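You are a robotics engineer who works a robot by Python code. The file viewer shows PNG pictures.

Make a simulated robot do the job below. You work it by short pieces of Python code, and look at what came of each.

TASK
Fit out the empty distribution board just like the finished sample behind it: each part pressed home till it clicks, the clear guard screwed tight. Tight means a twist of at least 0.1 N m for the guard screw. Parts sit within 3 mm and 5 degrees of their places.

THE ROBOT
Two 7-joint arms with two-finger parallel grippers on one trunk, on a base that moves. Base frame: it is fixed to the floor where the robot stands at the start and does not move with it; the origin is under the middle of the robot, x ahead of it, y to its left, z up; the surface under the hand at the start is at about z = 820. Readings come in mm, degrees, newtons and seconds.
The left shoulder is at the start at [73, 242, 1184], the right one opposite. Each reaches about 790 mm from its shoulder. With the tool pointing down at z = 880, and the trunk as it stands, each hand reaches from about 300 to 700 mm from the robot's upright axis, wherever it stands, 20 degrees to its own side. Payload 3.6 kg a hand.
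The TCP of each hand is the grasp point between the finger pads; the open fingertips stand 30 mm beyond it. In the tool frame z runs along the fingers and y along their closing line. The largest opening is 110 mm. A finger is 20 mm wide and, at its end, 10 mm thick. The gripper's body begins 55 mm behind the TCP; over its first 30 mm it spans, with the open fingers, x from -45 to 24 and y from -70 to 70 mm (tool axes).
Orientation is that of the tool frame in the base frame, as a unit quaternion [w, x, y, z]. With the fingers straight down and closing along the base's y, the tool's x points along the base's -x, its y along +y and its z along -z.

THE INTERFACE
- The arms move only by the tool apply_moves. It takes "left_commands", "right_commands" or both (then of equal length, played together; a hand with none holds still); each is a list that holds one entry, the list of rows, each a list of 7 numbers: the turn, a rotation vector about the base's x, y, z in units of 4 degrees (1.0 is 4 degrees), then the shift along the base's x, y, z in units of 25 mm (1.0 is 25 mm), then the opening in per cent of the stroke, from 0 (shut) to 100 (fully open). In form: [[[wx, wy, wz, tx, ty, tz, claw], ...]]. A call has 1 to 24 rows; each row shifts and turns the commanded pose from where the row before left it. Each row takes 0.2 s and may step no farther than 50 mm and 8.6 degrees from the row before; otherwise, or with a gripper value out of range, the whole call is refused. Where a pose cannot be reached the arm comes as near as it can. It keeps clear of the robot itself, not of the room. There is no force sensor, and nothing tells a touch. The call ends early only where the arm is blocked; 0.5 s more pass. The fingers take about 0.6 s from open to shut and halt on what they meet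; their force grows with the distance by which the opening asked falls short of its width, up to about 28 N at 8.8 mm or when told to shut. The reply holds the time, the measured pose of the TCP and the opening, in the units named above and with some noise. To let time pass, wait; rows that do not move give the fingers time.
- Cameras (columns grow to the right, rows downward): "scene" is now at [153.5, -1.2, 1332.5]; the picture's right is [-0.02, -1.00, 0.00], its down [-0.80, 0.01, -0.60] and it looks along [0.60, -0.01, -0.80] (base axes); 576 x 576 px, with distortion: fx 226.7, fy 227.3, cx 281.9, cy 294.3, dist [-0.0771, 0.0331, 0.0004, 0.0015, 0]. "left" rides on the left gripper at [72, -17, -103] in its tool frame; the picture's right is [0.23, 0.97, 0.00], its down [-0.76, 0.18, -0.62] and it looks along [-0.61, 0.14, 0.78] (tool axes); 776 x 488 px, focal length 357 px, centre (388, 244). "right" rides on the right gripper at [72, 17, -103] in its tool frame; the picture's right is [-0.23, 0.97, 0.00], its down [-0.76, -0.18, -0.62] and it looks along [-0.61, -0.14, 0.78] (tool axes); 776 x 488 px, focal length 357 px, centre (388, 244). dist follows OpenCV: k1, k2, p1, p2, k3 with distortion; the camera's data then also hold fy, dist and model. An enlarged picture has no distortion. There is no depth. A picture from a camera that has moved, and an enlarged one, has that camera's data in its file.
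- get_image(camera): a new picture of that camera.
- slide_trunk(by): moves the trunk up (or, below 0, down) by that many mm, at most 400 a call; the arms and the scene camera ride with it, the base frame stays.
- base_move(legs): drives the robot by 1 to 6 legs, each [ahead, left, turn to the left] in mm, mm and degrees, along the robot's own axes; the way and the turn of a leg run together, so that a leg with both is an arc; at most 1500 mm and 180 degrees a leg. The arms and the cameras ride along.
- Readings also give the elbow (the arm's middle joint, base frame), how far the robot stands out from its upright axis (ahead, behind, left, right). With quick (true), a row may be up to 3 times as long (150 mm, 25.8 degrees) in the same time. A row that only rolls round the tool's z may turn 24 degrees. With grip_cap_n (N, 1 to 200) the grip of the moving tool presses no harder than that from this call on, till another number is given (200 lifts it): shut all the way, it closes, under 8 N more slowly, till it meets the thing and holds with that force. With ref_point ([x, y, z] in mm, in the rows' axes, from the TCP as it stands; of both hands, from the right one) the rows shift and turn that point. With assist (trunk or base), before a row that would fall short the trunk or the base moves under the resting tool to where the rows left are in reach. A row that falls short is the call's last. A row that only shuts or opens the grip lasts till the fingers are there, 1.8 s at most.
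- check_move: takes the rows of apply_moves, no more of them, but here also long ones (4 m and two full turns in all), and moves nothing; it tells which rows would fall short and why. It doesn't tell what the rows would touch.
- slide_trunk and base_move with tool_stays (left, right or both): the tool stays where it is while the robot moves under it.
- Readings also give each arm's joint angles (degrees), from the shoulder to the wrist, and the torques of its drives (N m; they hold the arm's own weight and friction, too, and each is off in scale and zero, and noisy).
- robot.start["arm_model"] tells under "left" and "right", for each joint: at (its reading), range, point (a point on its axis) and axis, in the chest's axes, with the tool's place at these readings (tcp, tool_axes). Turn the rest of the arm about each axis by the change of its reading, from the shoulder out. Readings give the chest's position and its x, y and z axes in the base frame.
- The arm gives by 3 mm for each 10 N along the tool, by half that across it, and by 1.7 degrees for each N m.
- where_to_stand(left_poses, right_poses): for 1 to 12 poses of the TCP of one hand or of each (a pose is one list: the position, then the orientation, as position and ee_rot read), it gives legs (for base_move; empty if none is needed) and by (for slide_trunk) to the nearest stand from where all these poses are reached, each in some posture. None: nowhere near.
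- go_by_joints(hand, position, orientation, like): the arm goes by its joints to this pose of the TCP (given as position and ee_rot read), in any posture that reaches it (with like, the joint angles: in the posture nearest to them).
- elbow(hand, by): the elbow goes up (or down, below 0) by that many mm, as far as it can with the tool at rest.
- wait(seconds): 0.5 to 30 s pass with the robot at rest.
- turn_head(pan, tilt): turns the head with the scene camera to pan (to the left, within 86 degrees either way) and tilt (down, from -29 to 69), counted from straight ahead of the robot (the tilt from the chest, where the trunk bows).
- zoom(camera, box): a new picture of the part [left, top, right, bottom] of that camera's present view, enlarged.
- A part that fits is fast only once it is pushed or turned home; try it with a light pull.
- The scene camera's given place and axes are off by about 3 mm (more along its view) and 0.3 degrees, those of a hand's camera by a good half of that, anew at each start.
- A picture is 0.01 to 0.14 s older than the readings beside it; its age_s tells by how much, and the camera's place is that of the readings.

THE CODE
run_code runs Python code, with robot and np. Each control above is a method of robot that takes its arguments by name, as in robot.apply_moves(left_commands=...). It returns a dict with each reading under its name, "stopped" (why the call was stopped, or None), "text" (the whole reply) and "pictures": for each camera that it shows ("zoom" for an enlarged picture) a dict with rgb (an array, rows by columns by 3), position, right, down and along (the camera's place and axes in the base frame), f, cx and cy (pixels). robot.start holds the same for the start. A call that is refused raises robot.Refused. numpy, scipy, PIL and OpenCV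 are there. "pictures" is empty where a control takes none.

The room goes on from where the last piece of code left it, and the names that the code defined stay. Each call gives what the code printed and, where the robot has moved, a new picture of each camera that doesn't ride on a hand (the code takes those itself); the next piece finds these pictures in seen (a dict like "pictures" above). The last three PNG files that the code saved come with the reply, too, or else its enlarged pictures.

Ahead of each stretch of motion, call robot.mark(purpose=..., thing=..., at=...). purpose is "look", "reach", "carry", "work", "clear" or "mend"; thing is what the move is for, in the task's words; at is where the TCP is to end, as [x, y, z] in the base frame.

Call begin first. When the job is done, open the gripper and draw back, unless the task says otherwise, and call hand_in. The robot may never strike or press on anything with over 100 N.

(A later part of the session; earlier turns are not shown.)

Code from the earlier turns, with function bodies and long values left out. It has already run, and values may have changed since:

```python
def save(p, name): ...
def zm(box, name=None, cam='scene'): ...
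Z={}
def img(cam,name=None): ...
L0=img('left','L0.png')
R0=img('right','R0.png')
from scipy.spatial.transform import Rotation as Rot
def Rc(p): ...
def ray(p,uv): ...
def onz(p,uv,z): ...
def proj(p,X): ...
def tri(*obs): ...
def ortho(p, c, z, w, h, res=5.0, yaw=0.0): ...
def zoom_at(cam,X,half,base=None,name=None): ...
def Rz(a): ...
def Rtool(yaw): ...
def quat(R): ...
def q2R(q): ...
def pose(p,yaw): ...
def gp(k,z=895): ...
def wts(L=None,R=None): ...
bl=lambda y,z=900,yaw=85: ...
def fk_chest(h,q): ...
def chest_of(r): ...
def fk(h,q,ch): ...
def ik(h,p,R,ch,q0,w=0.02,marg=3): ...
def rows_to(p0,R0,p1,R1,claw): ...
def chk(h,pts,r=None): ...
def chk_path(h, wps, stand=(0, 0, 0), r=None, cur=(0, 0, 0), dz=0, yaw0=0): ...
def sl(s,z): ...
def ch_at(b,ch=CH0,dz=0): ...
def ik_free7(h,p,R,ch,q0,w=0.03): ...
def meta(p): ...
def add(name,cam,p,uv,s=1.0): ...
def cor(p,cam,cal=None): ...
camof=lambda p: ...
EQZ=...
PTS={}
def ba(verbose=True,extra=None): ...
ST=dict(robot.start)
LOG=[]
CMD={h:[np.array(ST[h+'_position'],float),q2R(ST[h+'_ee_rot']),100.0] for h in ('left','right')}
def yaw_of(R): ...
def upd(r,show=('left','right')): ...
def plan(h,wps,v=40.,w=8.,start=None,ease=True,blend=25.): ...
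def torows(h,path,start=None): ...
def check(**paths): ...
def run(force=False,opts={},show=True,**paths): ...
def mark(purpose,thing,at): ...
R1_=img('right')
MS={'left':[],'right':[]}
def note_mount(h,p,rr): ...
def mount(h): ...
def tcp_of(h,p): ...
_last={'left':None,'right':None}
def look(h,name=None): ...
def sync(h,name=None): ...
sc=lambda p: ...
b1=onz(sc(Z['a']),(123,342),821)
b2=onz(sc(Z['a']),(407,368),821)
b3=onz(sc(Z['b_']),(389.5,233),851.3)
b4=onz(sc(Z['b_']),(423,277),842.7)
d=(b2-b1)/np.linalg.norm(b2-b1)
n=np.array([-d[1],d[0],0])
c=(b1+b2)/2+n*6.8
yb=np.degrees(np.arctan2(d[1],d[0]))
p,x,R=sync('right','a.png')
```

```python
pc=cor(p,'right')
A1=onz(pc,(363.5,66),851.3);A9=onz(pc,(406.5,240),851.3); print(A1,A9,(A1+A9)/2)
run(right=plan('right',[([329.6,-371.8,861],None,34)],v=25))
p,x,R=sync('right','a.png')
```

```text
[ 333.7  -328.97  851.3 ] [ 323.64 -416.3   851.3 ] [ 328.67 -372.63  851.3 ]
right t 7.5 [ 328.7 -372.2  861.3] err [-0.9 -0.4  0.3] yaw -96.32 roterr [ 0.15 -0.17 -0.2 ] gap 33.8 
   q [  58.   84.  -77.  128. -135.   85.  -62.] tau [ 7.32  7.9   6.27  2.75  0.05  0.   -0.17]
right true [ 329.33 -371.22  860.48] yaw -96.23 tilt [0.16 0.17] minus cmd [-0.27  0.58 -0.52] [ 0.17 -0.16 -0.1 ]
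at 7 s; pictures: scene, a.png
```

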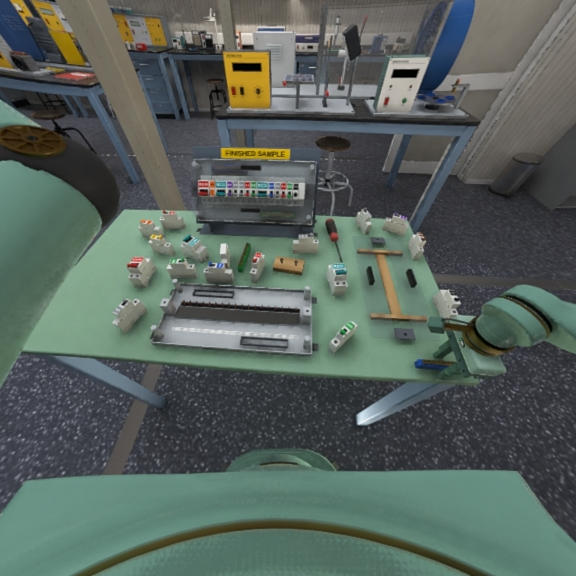

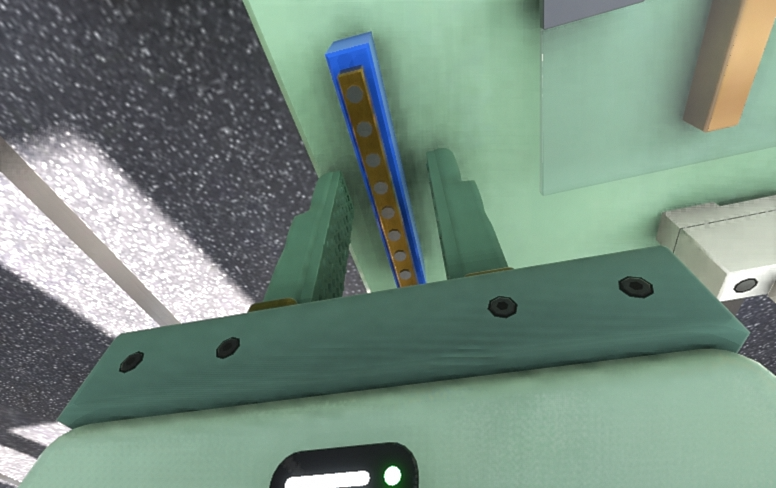

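```python
mark('reach','blue terminal bar',[329.6,-371.8,861])
run(right=plan('right',[(None,None,0)]))
p,x,R=sync('right'); Z['heldblue0']=zm([300,10,450,300],None,'right')
mark('carry','blue terminal bar',[345,-340,950])
run(right=plan('right',[([332,-368,900],None,None),([350,-335,950],None,None)]))
p,x,R=sync('right','a.png')
sB=[onz(sc(Z['b1']),uv,831) for uv in [(322,113),(310,146),(573,125),(567,159)]]
sG=[onz(sc(Z['sock']),uv,831) for uv in [(85,213),(72,281),(508,240),(505,311)]]
print(np.array(sB),np.mean(sB,0)); print(np.array(sG),np.mean(sG,0))
HC=(PTS['holeR']+PTS['holeL'])/2; dd=PTS['holeL']-PTS['holeR']; BY=-np.degrees(np.arctan2(dd[0],dd[1])); print(HC,BY,np.linalg.norm(dd))
for s in (sB,sG): print(Rz(-BY)@(np.mean(s,0)-HC))
cB=np.mean(sB,0)
for A in [(95,65,0),(95,80,0),(110,80,0)]:
    rr=dict(ST); 
    print(A,chk_path('right',[([cB[0],cB[1],950],-95),([cB[0],cB[1],862],-95)],A,r=ST,yaw0=-96))
```

```text
right t 8.0 [ 329.2 -372.2  861. ] err [-0.4 -0.4  0. ] yaw -96.32 roterr [ 0.15 -0.17 -0.2 ] gap 13.3 
   q [  58.   84.  -77.  128. -135.   85.  -62.] tau [ 6.74  8.03  6.08  2.44  0.15 -0.27 -0.16]
right true [ 329.73 -371.25  860.29] yaw -96.24 tilt [0.14 0.15] minus cmd [ 0.13  0.55 -0.71] [ 0.15 -0.14 -0.12]
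right t 9.3 [ 349.2 -336.2  950.7] err [-0.8 -1.2  0.7] yaw -96.32 roterr [ 0.15 -0.17 -0.2 ] gap 13.3 
   q [  69.   80.  -68.  133. -132.  107.  -66.] tau [ 7.64  6.05  6.79  1.26  0.06 -0.17 -0.16]
right true [ 350.06 -333.72  950.52] yaw -96.35 tilt [0.02 0.11] minus cmd [0.06 1.28 0.52] [ 0.11 -0.02 -0.23]
[[560.41 239.39 831.  ]
 [541.31 240.54 831.  ]
 [552.11 123.02 831.  ]
 [532.68 123.5  831.  ]] [546.63 181.61 831.  ]
[[412.77  91.4  831.  ]
 [392.73  92.95 831.  ]
 [403.33 -24.08 831.  ]
 [382.77 -22.64 831.  ]] [397.9   34.41 831.  ]
[472.2  108.61 870.9 ] -4.675867723876268 359.07969872161215
[ 68.23  78.83 -39.9 ]
[-68.   -80.01 -39.9 ]
(95, 65, 0) every row is in reach
(95, 80, 0) every row is in reach
(110, 80, 0) every row is in reach
at 9 s; pictures: scene, a.png
```

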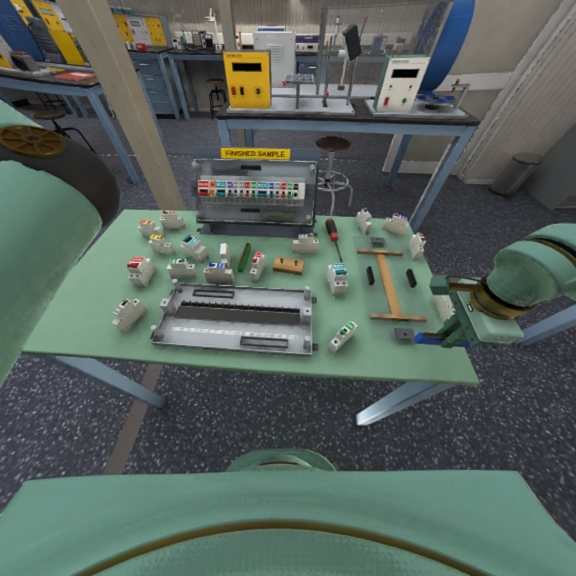

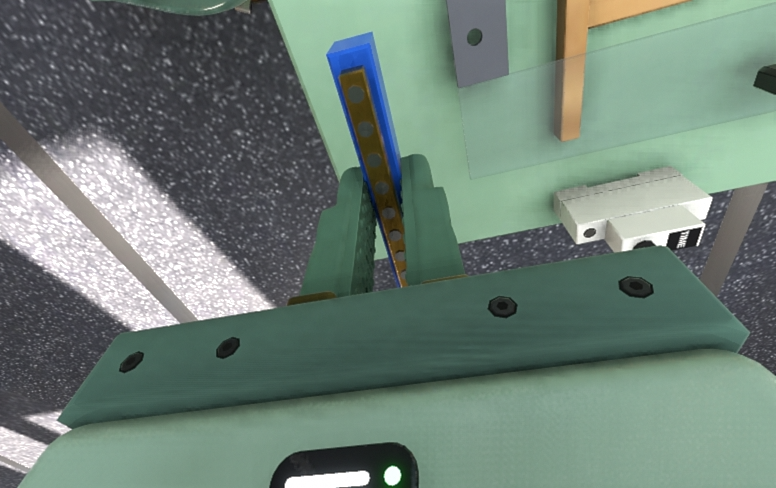

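```python
Z['t1']=zm([540,150,730,270],'a.png','right')
Z['g1']=zm([430,0,560,82],'b.png','right')
Z['heldblue1']=zm([280,20,470,140],'c.png','right')
```

```text
at 9 s; pictures: a.png, b.png, c.png
```

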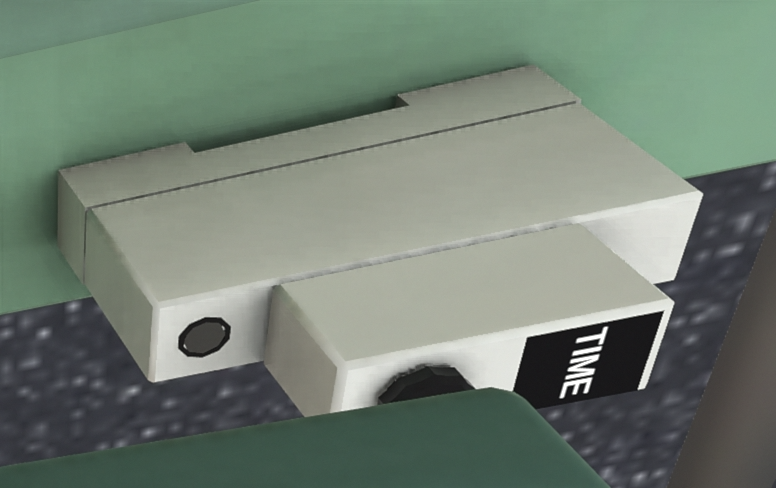

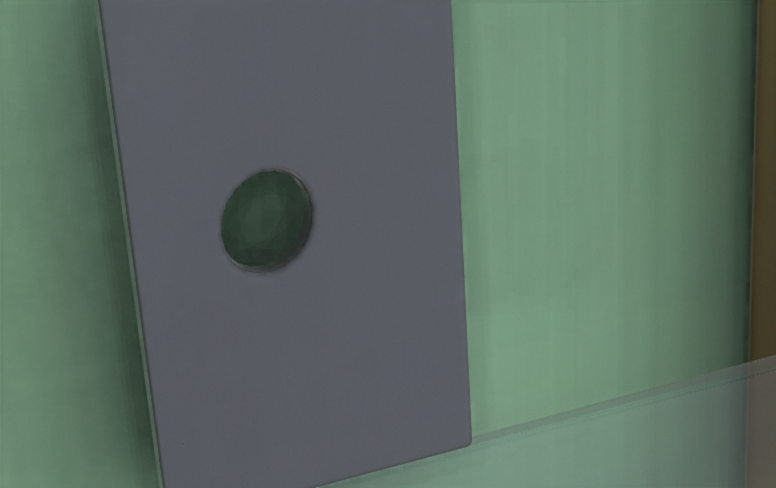

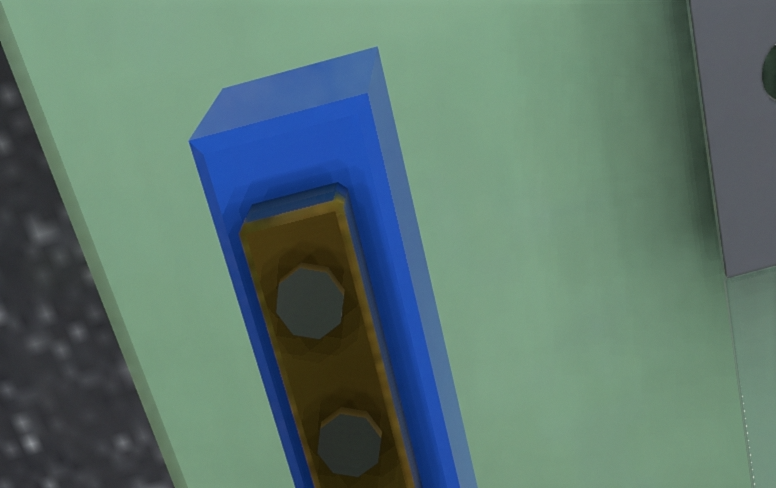

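```python
add('guardhole','right',Z['g1'],(267,221),3)
add('TIME s','right',Z['t1'],(204.5,337),1.5); add('TIME s','scene',Z['p5'],(470.5,236)); EQZ[2].append('TIME s')
add('TIME b1','right',Z['t1'],(59,169),2); add('TIME b1','scene',Z['p5'],(397,305),1.5); EQZ[7].append('TIME b1')
add('TIME b2','right',Z['t1'],(530,66),2); add('TIME b2','scene',Z['p5'],(331,158),1.5); EQZ[7].append('TIME b2')
ba(False); print(PTS['TIME s'],PTS['TIME b1'],PTS['TIME b2'],PTS['guardhole'])
pc=cor(Z['t1'],'right'); zt=PTS['TIME b1'][2]
a=onz(pc,(59,169),zt); b=onz(pc,(530,66),zt); e=(b-a)/np.linalg.norm(b-a); n=np.array([-e[1],e[0],0])
def onplane(p,uv,X,n):
    o,d=ray(p,uv); return o+d*((X-o)@n)/(d@n)
for uv in [(59,169),(185,143),(192,153),(409,104),(398,94),(530,66),(88,208),(578,101),(155,304),(703,193),(277,285),(578,222),(341,363),(674,299)]:
    X=onplane(pc,uv,a,n); print(uv,round((X-(a+b)/2)@e,1),round(X[2]-zt,1))
for uv,z in [((150,382),43),((677,280),43),((644,388),65),((204.5,337),43)]:
    X=onz(pc,uv,zt+z); print(uv,(X-(a+b)/2)@e,(X-a)@n)
mark('carry','blue terminal bar',[546.6,181.6,864])
r=robot.base_move(legs=[[100,70,0]]); print(r['text'])
upd(r,())
```

```text
scene [ 3.92 -3.39  4.73  0.09 -0.11 -0.23] +- [1.12 1.48 1.21 0.13 0.1  0.08]
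left [ 0.48  0.43 -0.08  0.02  0.08 -0.07] +- [1.33 1.25 1.44 0.14 0.14 0.12]
right [ 0.4  -0.54  0.01 -0.35 -0.01  0.01] +- [0.59 1.04 1.19 0.14 0.1  0.1 ]
rms 0.7573152821961897 worst [('guardhole', 'right', np.float64(2.3)), ('bluec4', 'right', np.float64(1.9)), ('bluec3', 'right', np.float64(1.8)), ('guardhole', 'right', np.float64(1.7))]
[ 454.56 -442.31  864.3 ] [ 447.06 -432.99  821.88] [ 525.43 -438.55  821.88] [ 407.53 -309.89  839.18]
(59, 169) -39.3 0.0
(185, 143) -17.7 0.5
(192, 153) -17.9 3.9
(409, 104) 18.1 3.4
(398, 94) 18.2 -0.3
(530, 66) 39.3 0.0
(88, 208) -39.1 13.5
(578, 101) 39.4 12.8
(155, 304) -39.3 42.2
(703, 193) 39.5 42.1
(277, 285) -21.6 43.5
(578, 222) 21.8 43.0
(341, 363) -21.7 63.4
(674, 299) 22.3 63.4
(150, 382) -39.458220246416936 -15.877371340601396
(677, 280) 39.38406662196647 -15.898270742675527
(644, 388) 21.06036353913804 -15.129199021282025
(204.5, 337) -31.470170172475825 -8.34340403288922
time_s: 11.4
left_position: [562.5, 553.4, 1115.5]
left_ee_rot: [0.0, 0.0, 1.0, 0.001]
left_finger_gap: 110.1
left_joint angles: [103.9, -9.6, 74.5, 87.3, 34.5, 135.5, 50.1]
left_joint torques: [15.3, -0.55, -6.32, -0.11, -0.04, 0.03, 0.02]
left_elbow: [481.9, 290.4, 1218.6]
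right_position: [449.5, -263.1, 949.9]
right_ee_rot: [0.0, 0.745, 0.667, 0.002]
right_finger_gap: 13.3
right_joint angles: [69.2, 80.1, -68.2, 132.7, -132.3, 106.6, -65.8]
right_joint torques: [8.36, 5.63, 6.93, 1.76, -0.05, -0.04, -0.13]
right_elbow: [249.6, -475.9, 1154.9]
trunk travel left (down, up): [-300.0, 463.0]
robot x, y, heading: [101.1, 71.2, -0.1]
stands out: [523.0, 317.0, 553.0, 612.0]
chest position: [154.4, 71.8, 1185.9]
chest axes: [[0.989, 0.0001, -0.1482], [-0.0001, 1.0, 0.0], [0.1482, 0.0001, 0.989]]
head pan, tilt: [-0.9, 52.8]
at 11 s; pictures: scene
```

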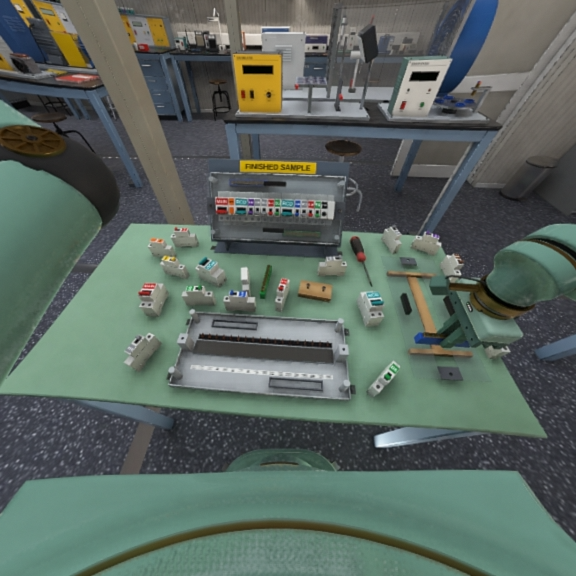

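```python
for h in ('left','right'):
    CMD[h][0]=CMD[h][0]+[100.5,71.5,0]
S1=img('scene'); print(meta(S1))
Z['c1']=zm([162,305,258,401],'a.png')
Z['c2']=zm([264,308,360,404],'b.png')
Z['c3']=zm([213,306,309,402],'c.png')
```

```text
{'position': array([ 253.6,   70.3, 1332.5]), 'right': array([-0.02, -1.  ,  0.  ]), 'down': array([-0.8 ,  0.01, -0.6 ]), 'along': array([ 0.6 , -0.01, -0.8 ]), 'f': 226.7, 'cx': 281.9, 'cy': 294.3, 'fy': 227.3, 'dist': array([-0.08,  0.03,  0.  ,  0.  ,  0.  ]), 'model': 'radial', 'age_s': 0.034}
at 11 s; pictures: a.png, b.png, c.png
```

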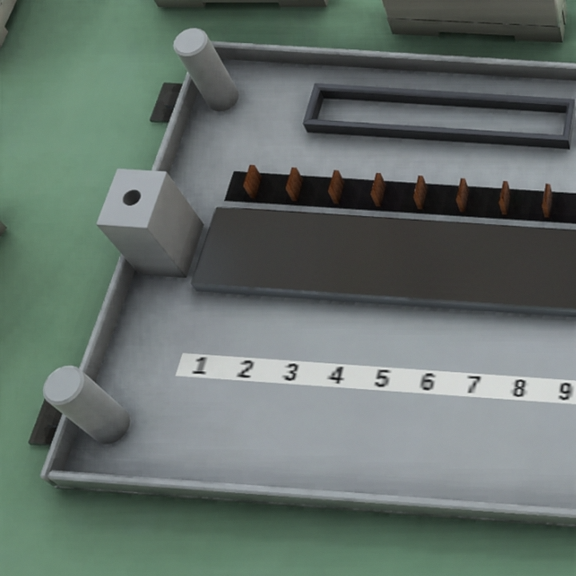

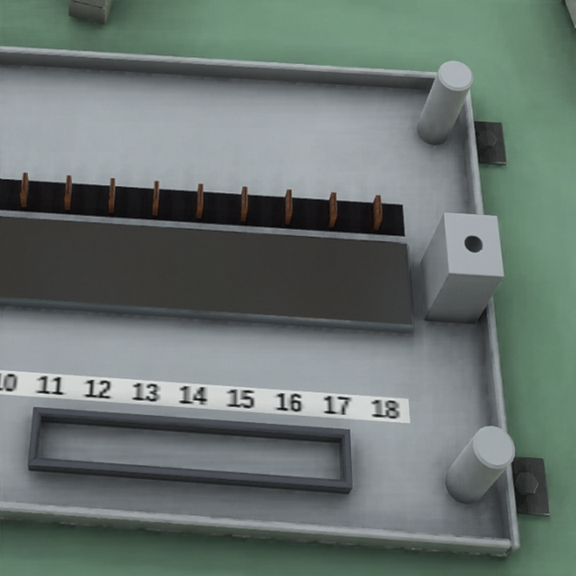

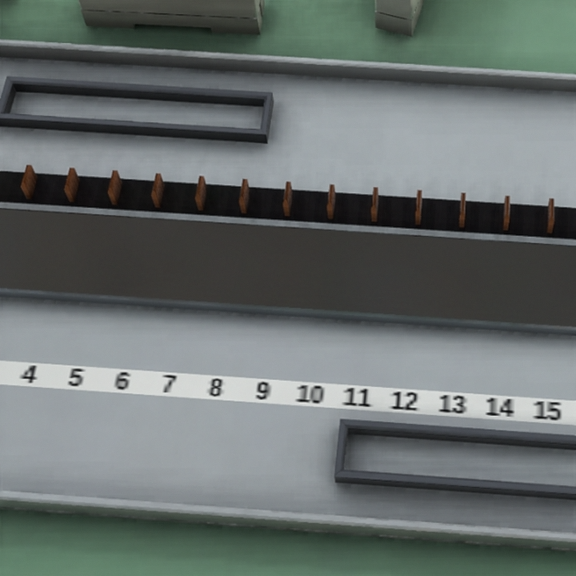

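```python
BY=-4.7
pth=plan('right',[([510,100,950],Rtool(BY-90),None),([546.5,181.6,925],None,None),([546.5,181.6,890],None,None)])
print(check(right=pth))
run(right=pth)
p,x,R=sync('right','a.png')
Z['sb1']=zm([280,20,470,140],'b.png','right')
```

```text
every row is in reach
right t 14.6 [546.  182.1 889.2] err [-0.5  0.5 -0.8] yaw -94.78 roterr [ 0.08 -0.08 -0.08] gap 13.3 
   q [  82.   -9.  -88.   71. -142.  107.  -40.] tau [16.34 -2.33  6.87  2.16  0.04  0.   -0.18]
right true [546.31 182.69 889.52] yaw -94.95 tilt [0.01 0.09] minus cmd [-0.19  1.09 -0.48] [ 0.09 -0.01 -0.25]
at 15 s; pictures: scene, a.png, b.png
```

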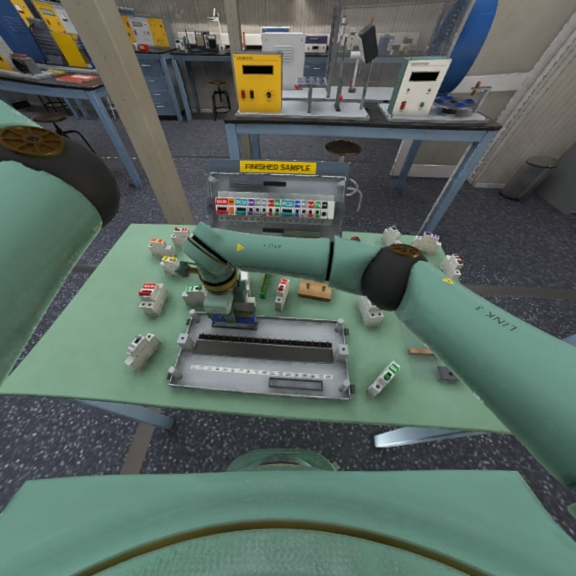

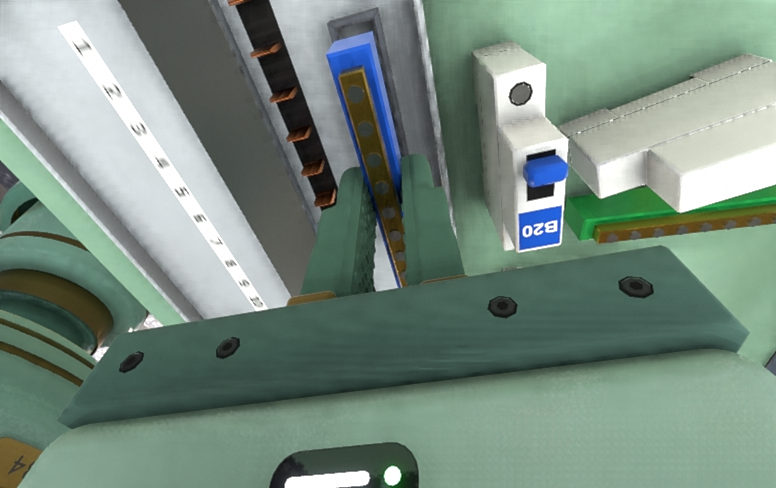

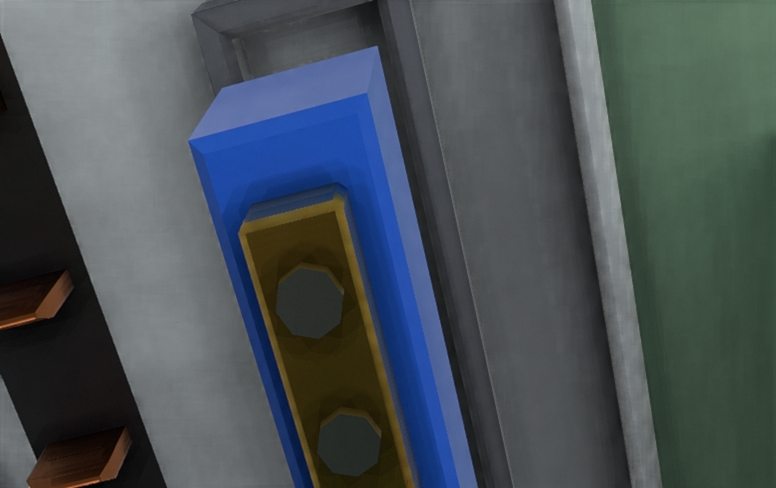

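```python
H1=p
Z['sb2']=zm([305,0,435,82],'a.png','right')
Z['sb3']=zm([30,0,370,214],'b.png','right')
Z['sb4']=zm([203,295,267,359],'c.png')
```

```text
at 15 s; pictures: a.png, b.png, c.png
```

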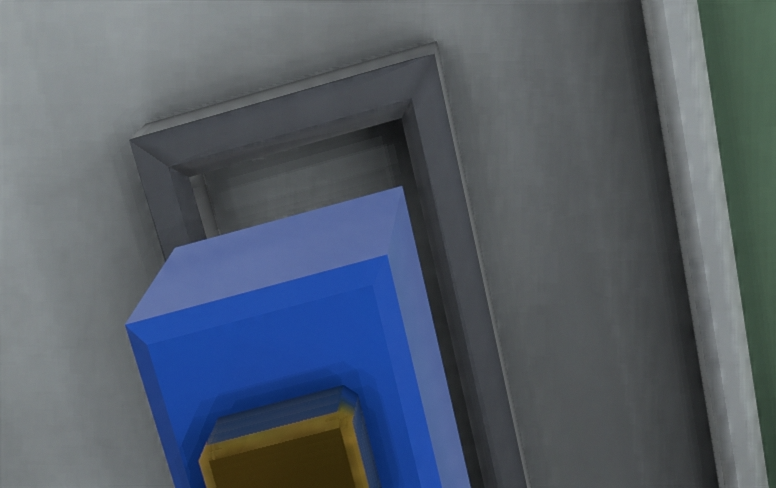

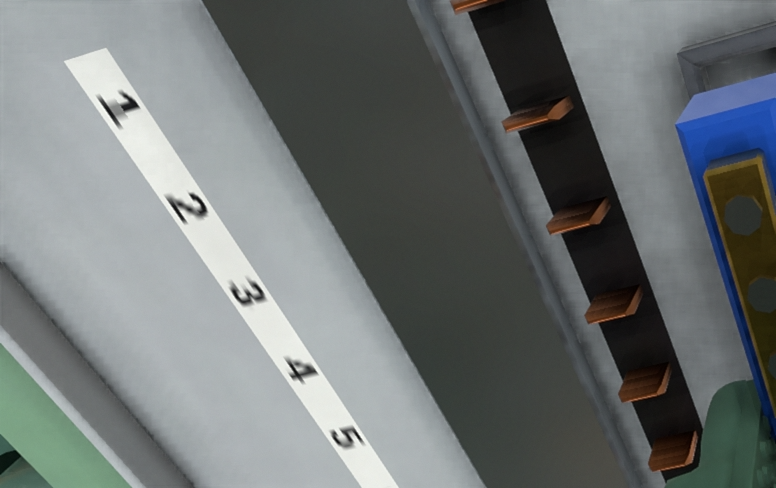

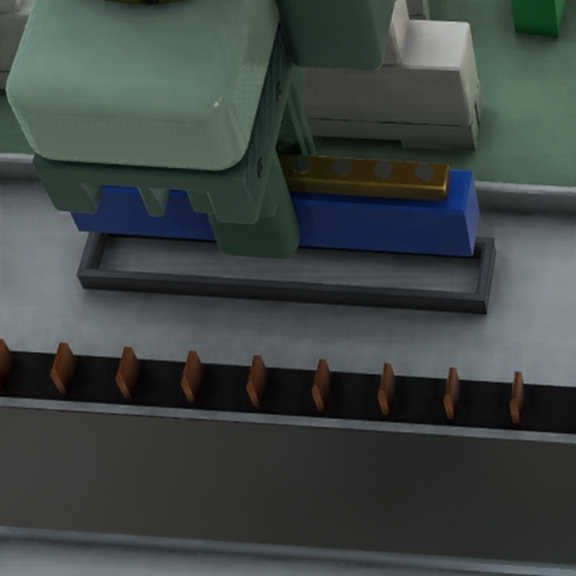

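```python
add('stripNL','right',Z['sb3'],(64,62));add('stripNL','scene',Z['c1'],(176,375));add('stripNL','scene',Z['b1'],(175,367))
add('stripFL','right',Z['sb3'],(106.5,48));add('stripFL','scene',Z['c1'],(183,353));add('stripFL','scene',Z['b1'],(182,347))
add('stripFR','scene',Z['c2'],(409,399));add('stripFR','scene',Z['b2'],(405,403));add('stripFR','right',Z['R1'],(305,212),1.5)
add('stripNR','scene',Z['c2'],(410,423));add('stripNR','scene',Z['b2'],(404,425))
EQZ.append(['stripNL','stripFL','stripFR','stripNR','n18'])
add('n18','scene',Z['c2'],(385,409),1.5)
add('holeL','scene',Z['c1'],(131.5,197.5));add('holeR','scene',Z['c2'],(473.5,243.5))
add('postLF','scene',Z['c1'],(191,42));add('postRN','scene',Z['c2'],(494,446))
add('sB_NL','right',Z['sb2'],(131,140),2);add('sB_NL','scene',Z['c1'],(304,123),1.5);add('sB_NL','scene',Z['b1'],(310,146),1.5)
add('sB_FL','right',Z['sb2'],(435,53),2);add('sB_FL','scene',Z['c1'],(315,84),1.5);add('sB_FL','scene',Z['b1'],(322,113),1.5)
EQZ.append(['sB_NL','sB_FL'])
add('B20 s','right',H1,(520.5,93),0.7)
ba(False)
for k in ['stripNL','stripFL','stripFR','stripNR','holeL','holeR','sB_NL','sB_FL','B20 s','TIME b1','blueb1']: print(k,PTS[k])
pc=cor(Z['sb2'],'right'); zs=PTS['sB_NL'][2]
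s1=onz(pc,(131,140),zs); s2=onz(pc,(435,53),zs); print('socket',s1,s2,np.linalg.norm(s1-s2))
for zb in (848,849,850,851):
    a=onz(pc,(175,247),zb); b=onz(pc,(402,186),zb); a2=onz(pc,(126,325),zb+22); b2=onz(pc,(388,255),zb+22)
    print(zb,a,b,np.linalg.norm(a-b),a2,b2,np.linalg.norm(a2-b2))
```

```text
scene [ 2.68 -3.67  4.66  0.05  0.01 -0.22] +- [0.93 1.31 1.09 0.11 0.07 0.04]
left [ 0.55  0.51  0.94  0.    0.09 -0.04] +- [0.92 1.1  1.35 0.13 0.12 0.12]
right [ 0.92  0.   -0.04 -0.28 -0.17  0.03] +- [0.56 0.96 1.14 0.13 0.08 0.06]
rms 0.782389415300576 worst [('guardhole', 'right', np.float64(2.9)), ('TIME b1', 'scene', np.float64(2.1)), ('guardhole', 'right', np.float64(2.0)), ('bluec4', 'right', np.float64(1.8))]
stripNL [434.87 274.19 822.68]
stripFL [443.88 273.51 822.68]
stripFR [417.57 -49.18 822.69]
stripNR [408.54 -48.3  822.68]
holeL [487.45 288.01 870.82]
holeR [458.44 -70.3  870.82]
sB_NL [541.71 241.54 830.54]
sB_FL [562.09 239.89 830.53]
B20 s [602.83 203.99 863.19]
TIME b1 [ 446.99 -433.84  821.17]
blueb1 [ 339.16 -233.22  821.17]
socket [541.68 241.56 830.54] [562.11 239.88 830.54] 20.501173729943275
848 [545.06 236.95 848.  ] [559.04 235.7  848.  ] 14.042706673786933 [545.14 236.91 870.  ] [559.13 235.7  870.  ] 14.044699602503247
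849 [545.23 237.06 849.  ] [559.12 235.82 849.  ] 13.945412924960484 [545.35 237.04 871.  ] [559.22 235.84 871.  ] 13.92989255833956
850 [545.41 237.17 850.  ] [559.2  235.94 850.  ] 13.848119176133926 [545.56 237.18 872.  ] [559.32 235.98 872.  ] 13.815085514175992
851 [545.59 237.28 851.  ] [559.29 236.06 851.  ] 13.750825427307367 [545.76 237.31 873.  ] [559.41 236.12 873.  ] 13.700278470012309
at 15 s; pictures: none, as the robot has not moved
```

```python
def jac(h,rr=None):
    rr=rr or ST; q=np.array(rr[h+'_joint angles']); ch=chest_of(rr); p0,R0_,_=fk(h,q,ch); J=np.zeros((6,7))
    for i in range(7):
        q2=q.copy(); q2[i]+=0.01; p1,R1,_=fk(h,q2,ch); J[:3,i]=(p1-p0)/1000/np.radians(0.01); J[3:,i]=Rot.from_matrix(R1@R0_.T).as_rotvec()/np.radians(0.01)
    return J
TAU0={}
def tare(h): TAU0[h]=np.array(ST[h+'_joint torques'])
def force(h):
    d=np.array(ST[h+'_joint torques'])-TAU0[h]; W=np.array([1,1,1,1,3,3,3.])
    F=np.linalg.lstsq(jac(h)[:3].T*W[:,None],d*W,rcond=None)[0]; print('   force by hand',F); return F
def rel(h,d,yaw=0,g=None,v=25,**k): return run(**{h:plan(h,[(CMD[h][0]+d,('z',yaw),g)],v=v)},**k)
mark('carry','blue terminal bar',[546.2,183.6,863])
run(right=plan('right',[(CMD['right'][0]+[-0.25,1.0,-10],('z',0.3),None),(CMD['right'][0]+[-0.25,1.0,-23],None,None)],v=6,blend=0))
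tare('right'); p,x,R=sync('right')
Z['a']=zm([290,10,450,110],'a.png','right')
Z['b_']=zm([203,295,267,359],'b.png')
```

```text
right t 15.9 [544.9 183.9 871.2] err [-1.35  1.3   4.2 ] yaw -94.30 roterr [-0.41 -0.07  0.1 ] gap 13.3 
   q [  80.   -9.  -90.   68. -142.  105.  -40.] tau [12.18 -0.3   3.6   1.6   0.22  0.45 -0.22]
right true [545.1  183.73 870.91] yaw -94.47 tilt [-0.02 -0.35] minus cmd [-1.15  1.13  3.91] [-0.35  0.02 -0.07]
at 16 s; pictures: scene, a.png, b.png
```

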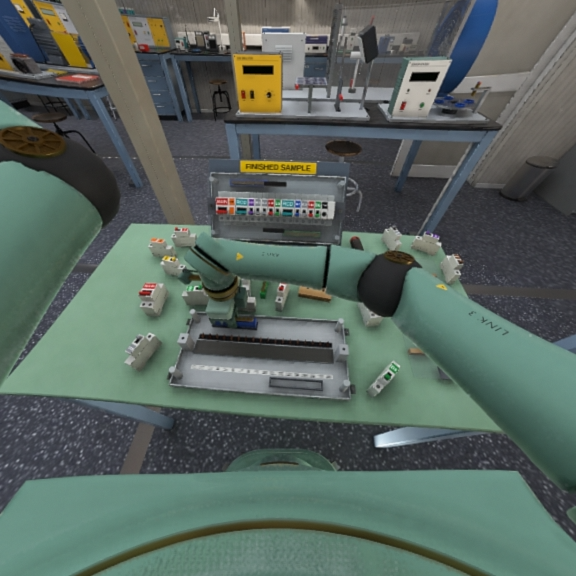

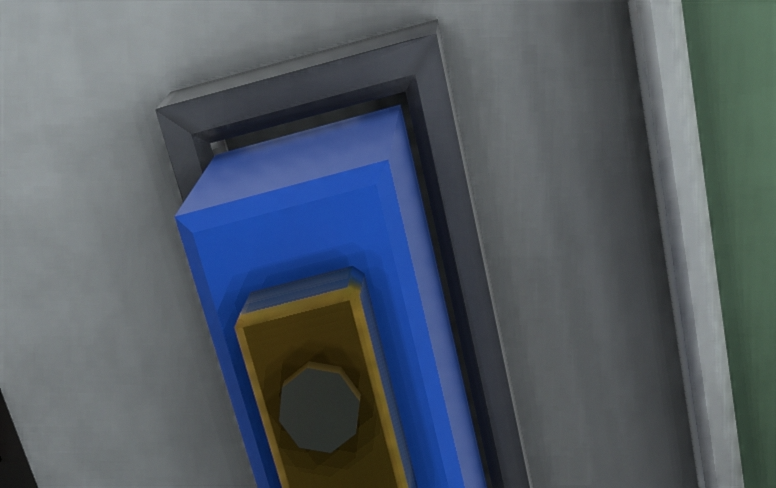

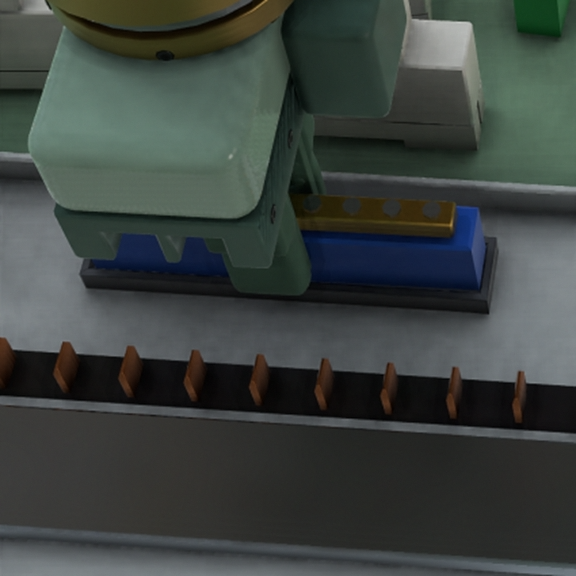

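```python
pc=cor(Z['a'],'right')
def B(X): return Rz(-BY)@(np.asarray(X)-np.array([HC[0],HC[1],0]))
BY=-4.65; HC=(PTS['holeR']+PTS['holeL'])/2
for nm,uv,z in [('outNL',(156,109),830.5),('outFL',(436,34),830.5),('chNL',(194,134),830.5),('chFL',(414,76),830.5),('inNL',(209,143),829),('inFL',(404,93),829),('barNL',(216,156),830.8),('barFL',(402,105),830.8),('topNL',(176,216),852.8),('topFL',(389,160),852.8),('farside',(487,487),830.8),('outfar',(530,487),830.5)]:
    print(nm,B(onz(pc,uv,z)))
pc=sc(Z['b_'])
for nm,uv,z in [('outNR',(491,298),830.5),('outFR',(497,238),830.5),('outNL',(80,272),830.5),('barNR',(478,287),830.8),('topNR',(470,248),852.8),('topFR',(479,208),852.8)]:
    print(nm,B(onz(pc,uv,z)))
Z['a2']=zm([243,312,267,336],'a.png'); Z['a3']=zm([205,310,229,334],'b.png')
```

```text
outNL [ 56.87 137.96 830.5 ]
outFL [ 77.5  137.86 830.5 ]
chNL [ 59.01 135.85 830.5 ]
chFL [ 75.38 135.76 830.5 ]
inNL [ 59.63 134.87 829.  ]
inFL [ 74.32 134.71 829.  ]
barNL [ 60.16 134.2  830.8 ]
barFL [ 74.12 134.26 830.8 ]
topNL [ 60.35 134.59 852.8 ]
topFL [ 74.13 134.58 852.8 ]
farside [ 74.06 106.62 830.8 ]
outfar [ 77.45 105.73 830.5 ]
outNR [ 58.75  20.36 830.5 ]
outFR [ 78.22  21.25 830.5 ]
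outNL [ 58.79 138.08 830.5 ]
barNR [ 61.82  24.46 830.8 ]
topNR [ 61.71  24.7  852.8 ]
topFR [ 74.55  23.99 852.8 ]
at 16 s; pictures: a.png, b.png
```

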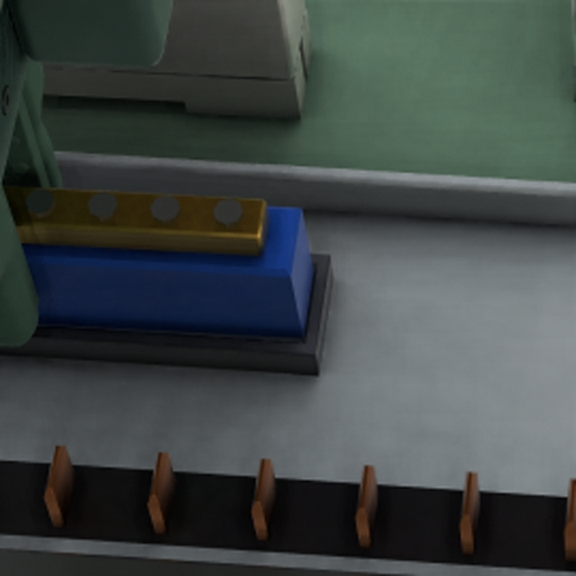

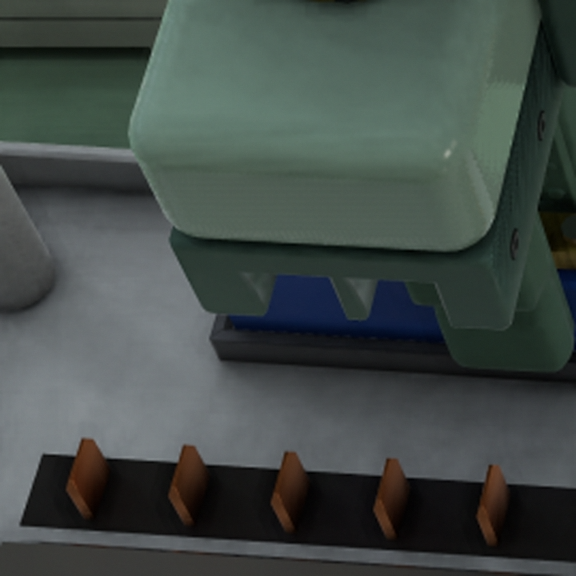

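```python
mark('work','blue terminal bar',[546.2,183.6,862])
TAU0['right']=np.array(LOG[-2]['right_joint torques']); force('right')
rel('right',[0,0,-4],v=2); force('right'); p,x,R=sync('right')
Z['a']=zm([290,10,450,110],'a.png','right')
```

```text
force by hand [-1.49 -2.71 -9.89]
right t 16.8 [545.8 183.  864.2] err [-0.45  0.4   1.2 ] yaw -94.30 roterr [ 0.32 -0.17  0.1 ] gap 13.3 
   q [  80.   -9.  -91.   69. -140.  102.  -39.] tau [13.22  0.33  4.22  2.25  0.07  0.7  -0.17]
   force by hand [-1.53 -4.61 -6.6 ]
right true [544.97 184.3  865.33] yaw -94.47 tilt [0.06 0.19] minus cmd [-1.28  1.7   2.33] [ 0.19 -0.06 -0.07]
at 17 s; pictures: scene, a.png
```

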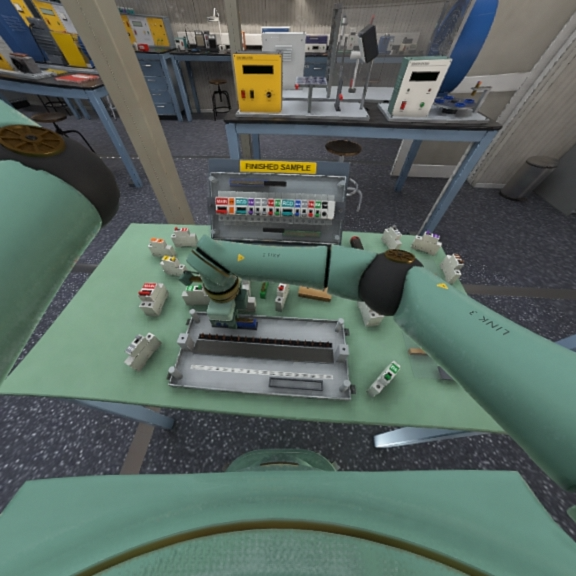

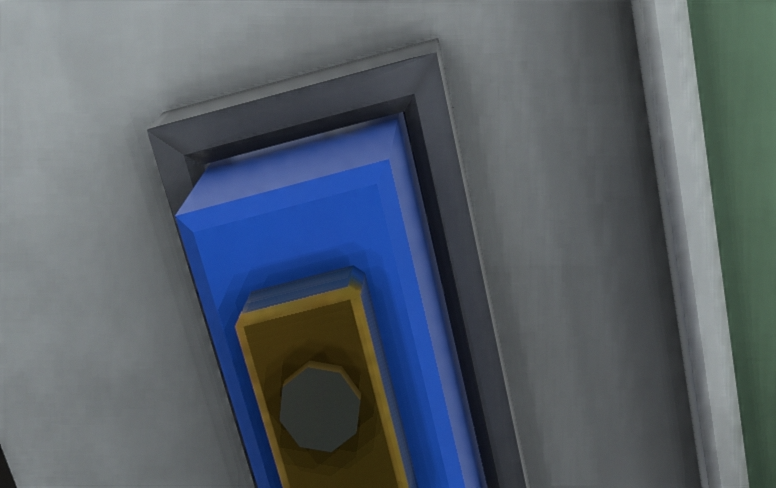

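```python
def sockz(p):
    pc=cor(p,'right'); return pc['position']
rel('right',[0,0,-4],v=2); force('right'); p,x,R=sync('right')
Z['a']=zm([290,10,450,110],'a.png','right')
rel('right',[0,0,-4],v=2); force('right'); p,x,R=sync('right')
Z['b_']=zm([290,10,450,110],'b.png','right')
```

```text
right t 17.5 [545.8 183.  864.2] err [-0.45  0.4   5.2 ] yaw -94.30 roterr [ 0.32 -0.17  0.1 ] gap 13.3 
   q [  80.   -9.  -91.   68. -140.  102.  -39.] tau [10.34  0.18  1.94  0.62 -0.24  0.03 -0.17]
   force by hand [  0.95  -0.85 -17.04]
right true [545.11 184.2  865.17] yaw -94.45 tilt [0.06 0.2 ] minus cmd [-1.14  1.6   6.17] [ 0.2  -0.06 -0.05]
right t 18.2 [545.8 183.  864.2] err [-0.45  0.4   9.2 ] yaw -94.30 roterr [ 0.31 -0.34  0.1 ] gap 13.3 
   q [  80.   -9.  -91.   68. -139.  102.  -39.] tau [ 5.51  0.05 -0.62  0.8   0.31  0.21 -0.24]
   force by hand [ -1.8    0.24 -27.26]
right true [545.05 184.14 865.17] yaw -94.44 tilt [0.12 0.21] minus cmd [-1.2   1.54 10.17] [ 0.21 -0.12 -0.04]
at 18 s; pictures: scene, a.png, b.png
```

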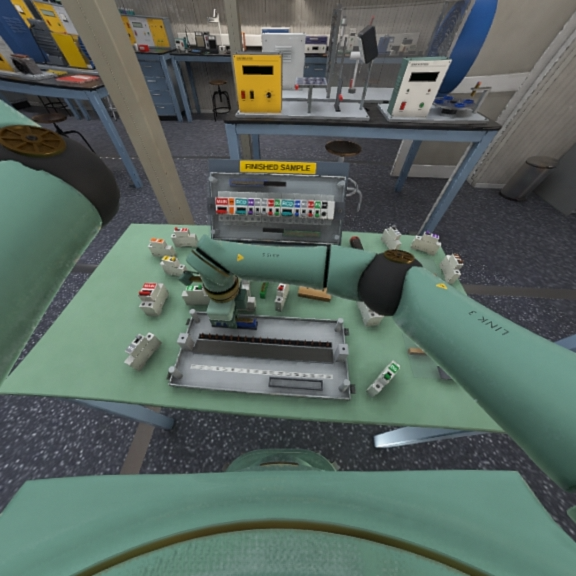

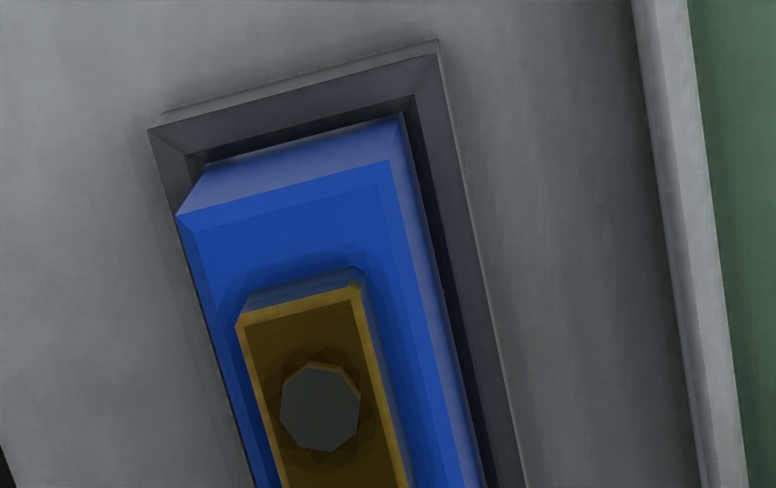

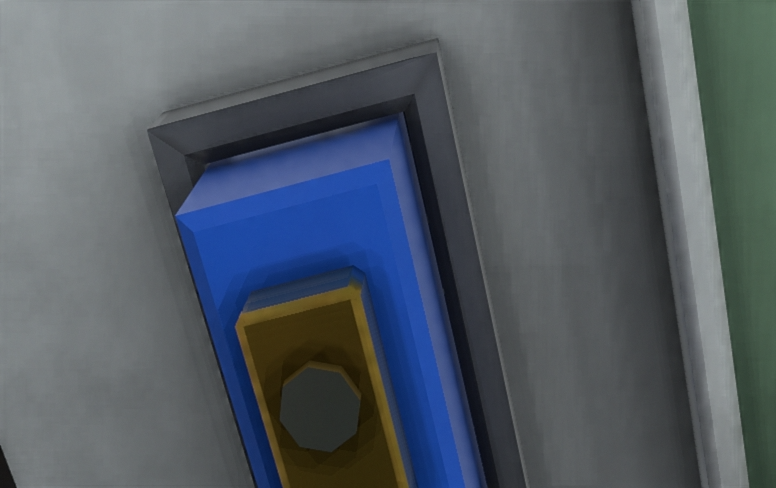

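```python
rel('right',[0,0,13],v=4); force('right'); p,x,R=sync('right')
Z['a']=zm([290,10,450,110],'a.png','right')
```

```text
right t 19.6 [545.8 183.  864.2] err [-0.45  0.4  -3.8 ] yaw -94.30 roterr [ 0.32 -0.17  0.1 ] gap 13.3 
   q [  80.   -9.  -91.   69. -139.  102.  -38.] tau [17.97 -0.53  8.15  3.09 -0.04  0.65 -0.19]
   force by hand [-0.9  -4.95  6.3 ]
right true [545.13 184.04 865.05] yaw -94.41 tilt [0.08 0.21] minus cmd [-1.12  1.44 -2.95] [ 0.21 -0.08 -0.01]
at 20 s; pictures: scene, a.png
```

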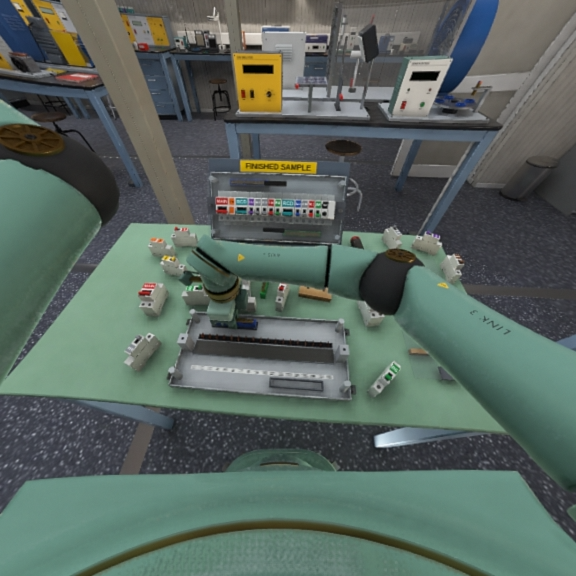

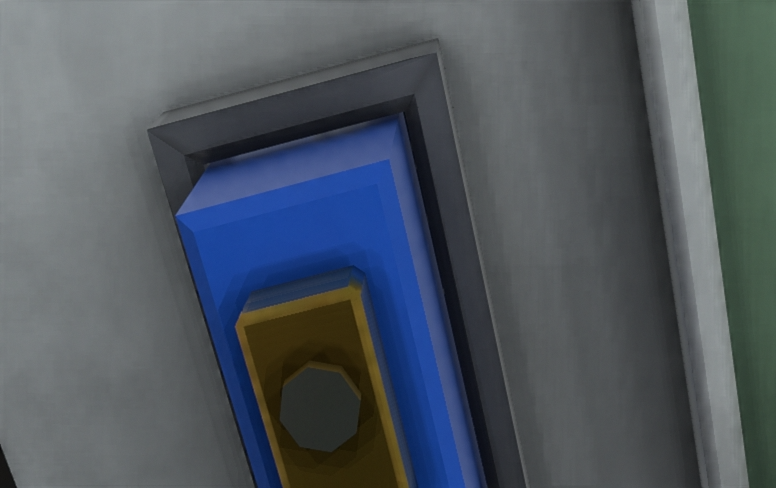

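```python
mark('clear','blue terminal bar',[546,183,930])
run(right=plan('right',[(CMD['right'][0]+[-0.5,1,-3],None,None)]),show=False)
run(right=plan('right',[(None,None,26)]),show=False)
run(right=plan('right',[(CMD['right'][0]+[0,0,70],None,None)]))
p,x,R=sync('right','a.png'); H2=p
Z['a']=zm([480,40,776,226],'b.png','right')
```

```text
right t 21.8 [546.6 181.6 933.5] err [ 0.85 -2.   -1.5 ] yaw -94.30 roterr [ 0.32 -0.17  0.1 ] gap 26.3 
   q [  89.   -8.  -89.   74. -135.  108.  -39.] tau [15.26 -1.42  6.96  1.39  0.06 -0.11 -0.18]
right true [546.35 182.17 933.69] yaw -94.44 tilt [0.22 0.29] minus cmd [ 0.6  -1.43 -1.31] [ 0.29 -0.22 -0.04]
at 22 s; pictures: scene, a.png, b.png
```

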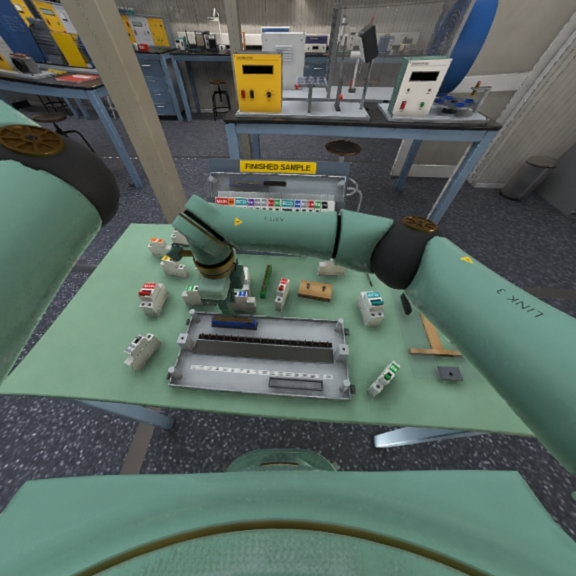

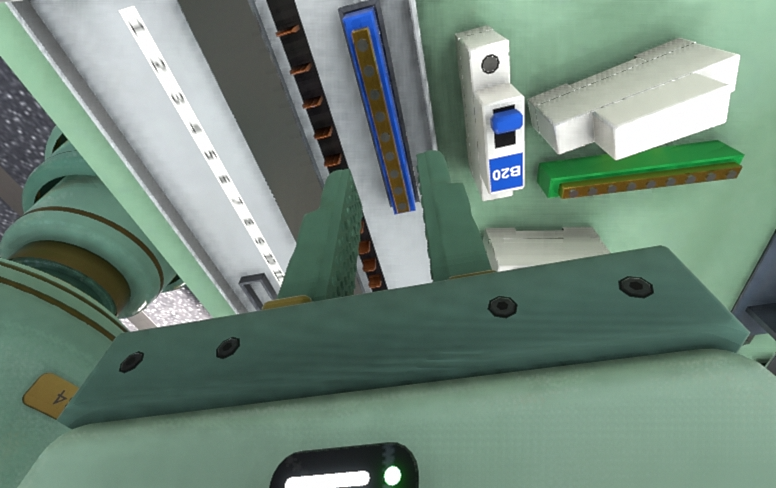

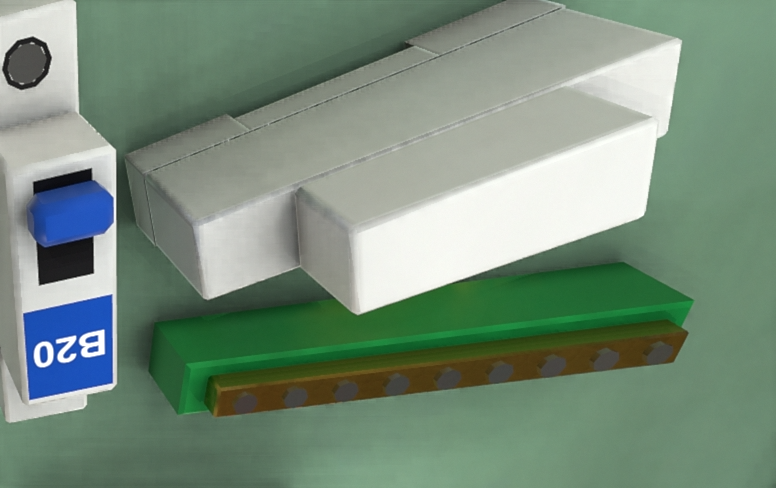

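```python
ts=PTS['TIME s']; e=PTS['TIME b2']-PTS['TIME b1']; e/=np.linalg.norm(e); yT=np.degrees(np.arctan2(e[1],e[0])); cT=ts+e*32; print(cT,yT)
mark('reach','TIME module',[cT[0],cT[1],894])
run(right=plan('right',[([535,150,965],None,40),([cT[0],cT[1],965],Rtool(yT-90),66),([cT[0],cT[1],945],None,None)]))
p,x,R=sync('right','a.png')
Z['d1']=zm([195,150,291,246],'b.png'); Z['d2']=zm([290,150,386,246],'c.png')
```

```text
[ 486.69 -446.04  863.19] -4.117679724566851
right t 26.1 [ 486.9 -446.5  942.5] err [ 0.21 -0.46 -2.5 ] yaw -94.13 roterr [-0.01 -0.16 -0.02] gap 68.7 
   q [  86.   90.  -87.  103. -122.   97. -102.] tau [ 7.56  3.38  7.72  1.13 -0.07 -0.07 -0.07]
right true [ 487.17 -446.97  944.32] yaw -94.02 tilt [0.17 0.12] minus cmd [ 0.48 -0.93 -0.68] [ 0.12 -0.17  0.09]
at 26 s; pictures: scene, a.png, b.png, c.png
```

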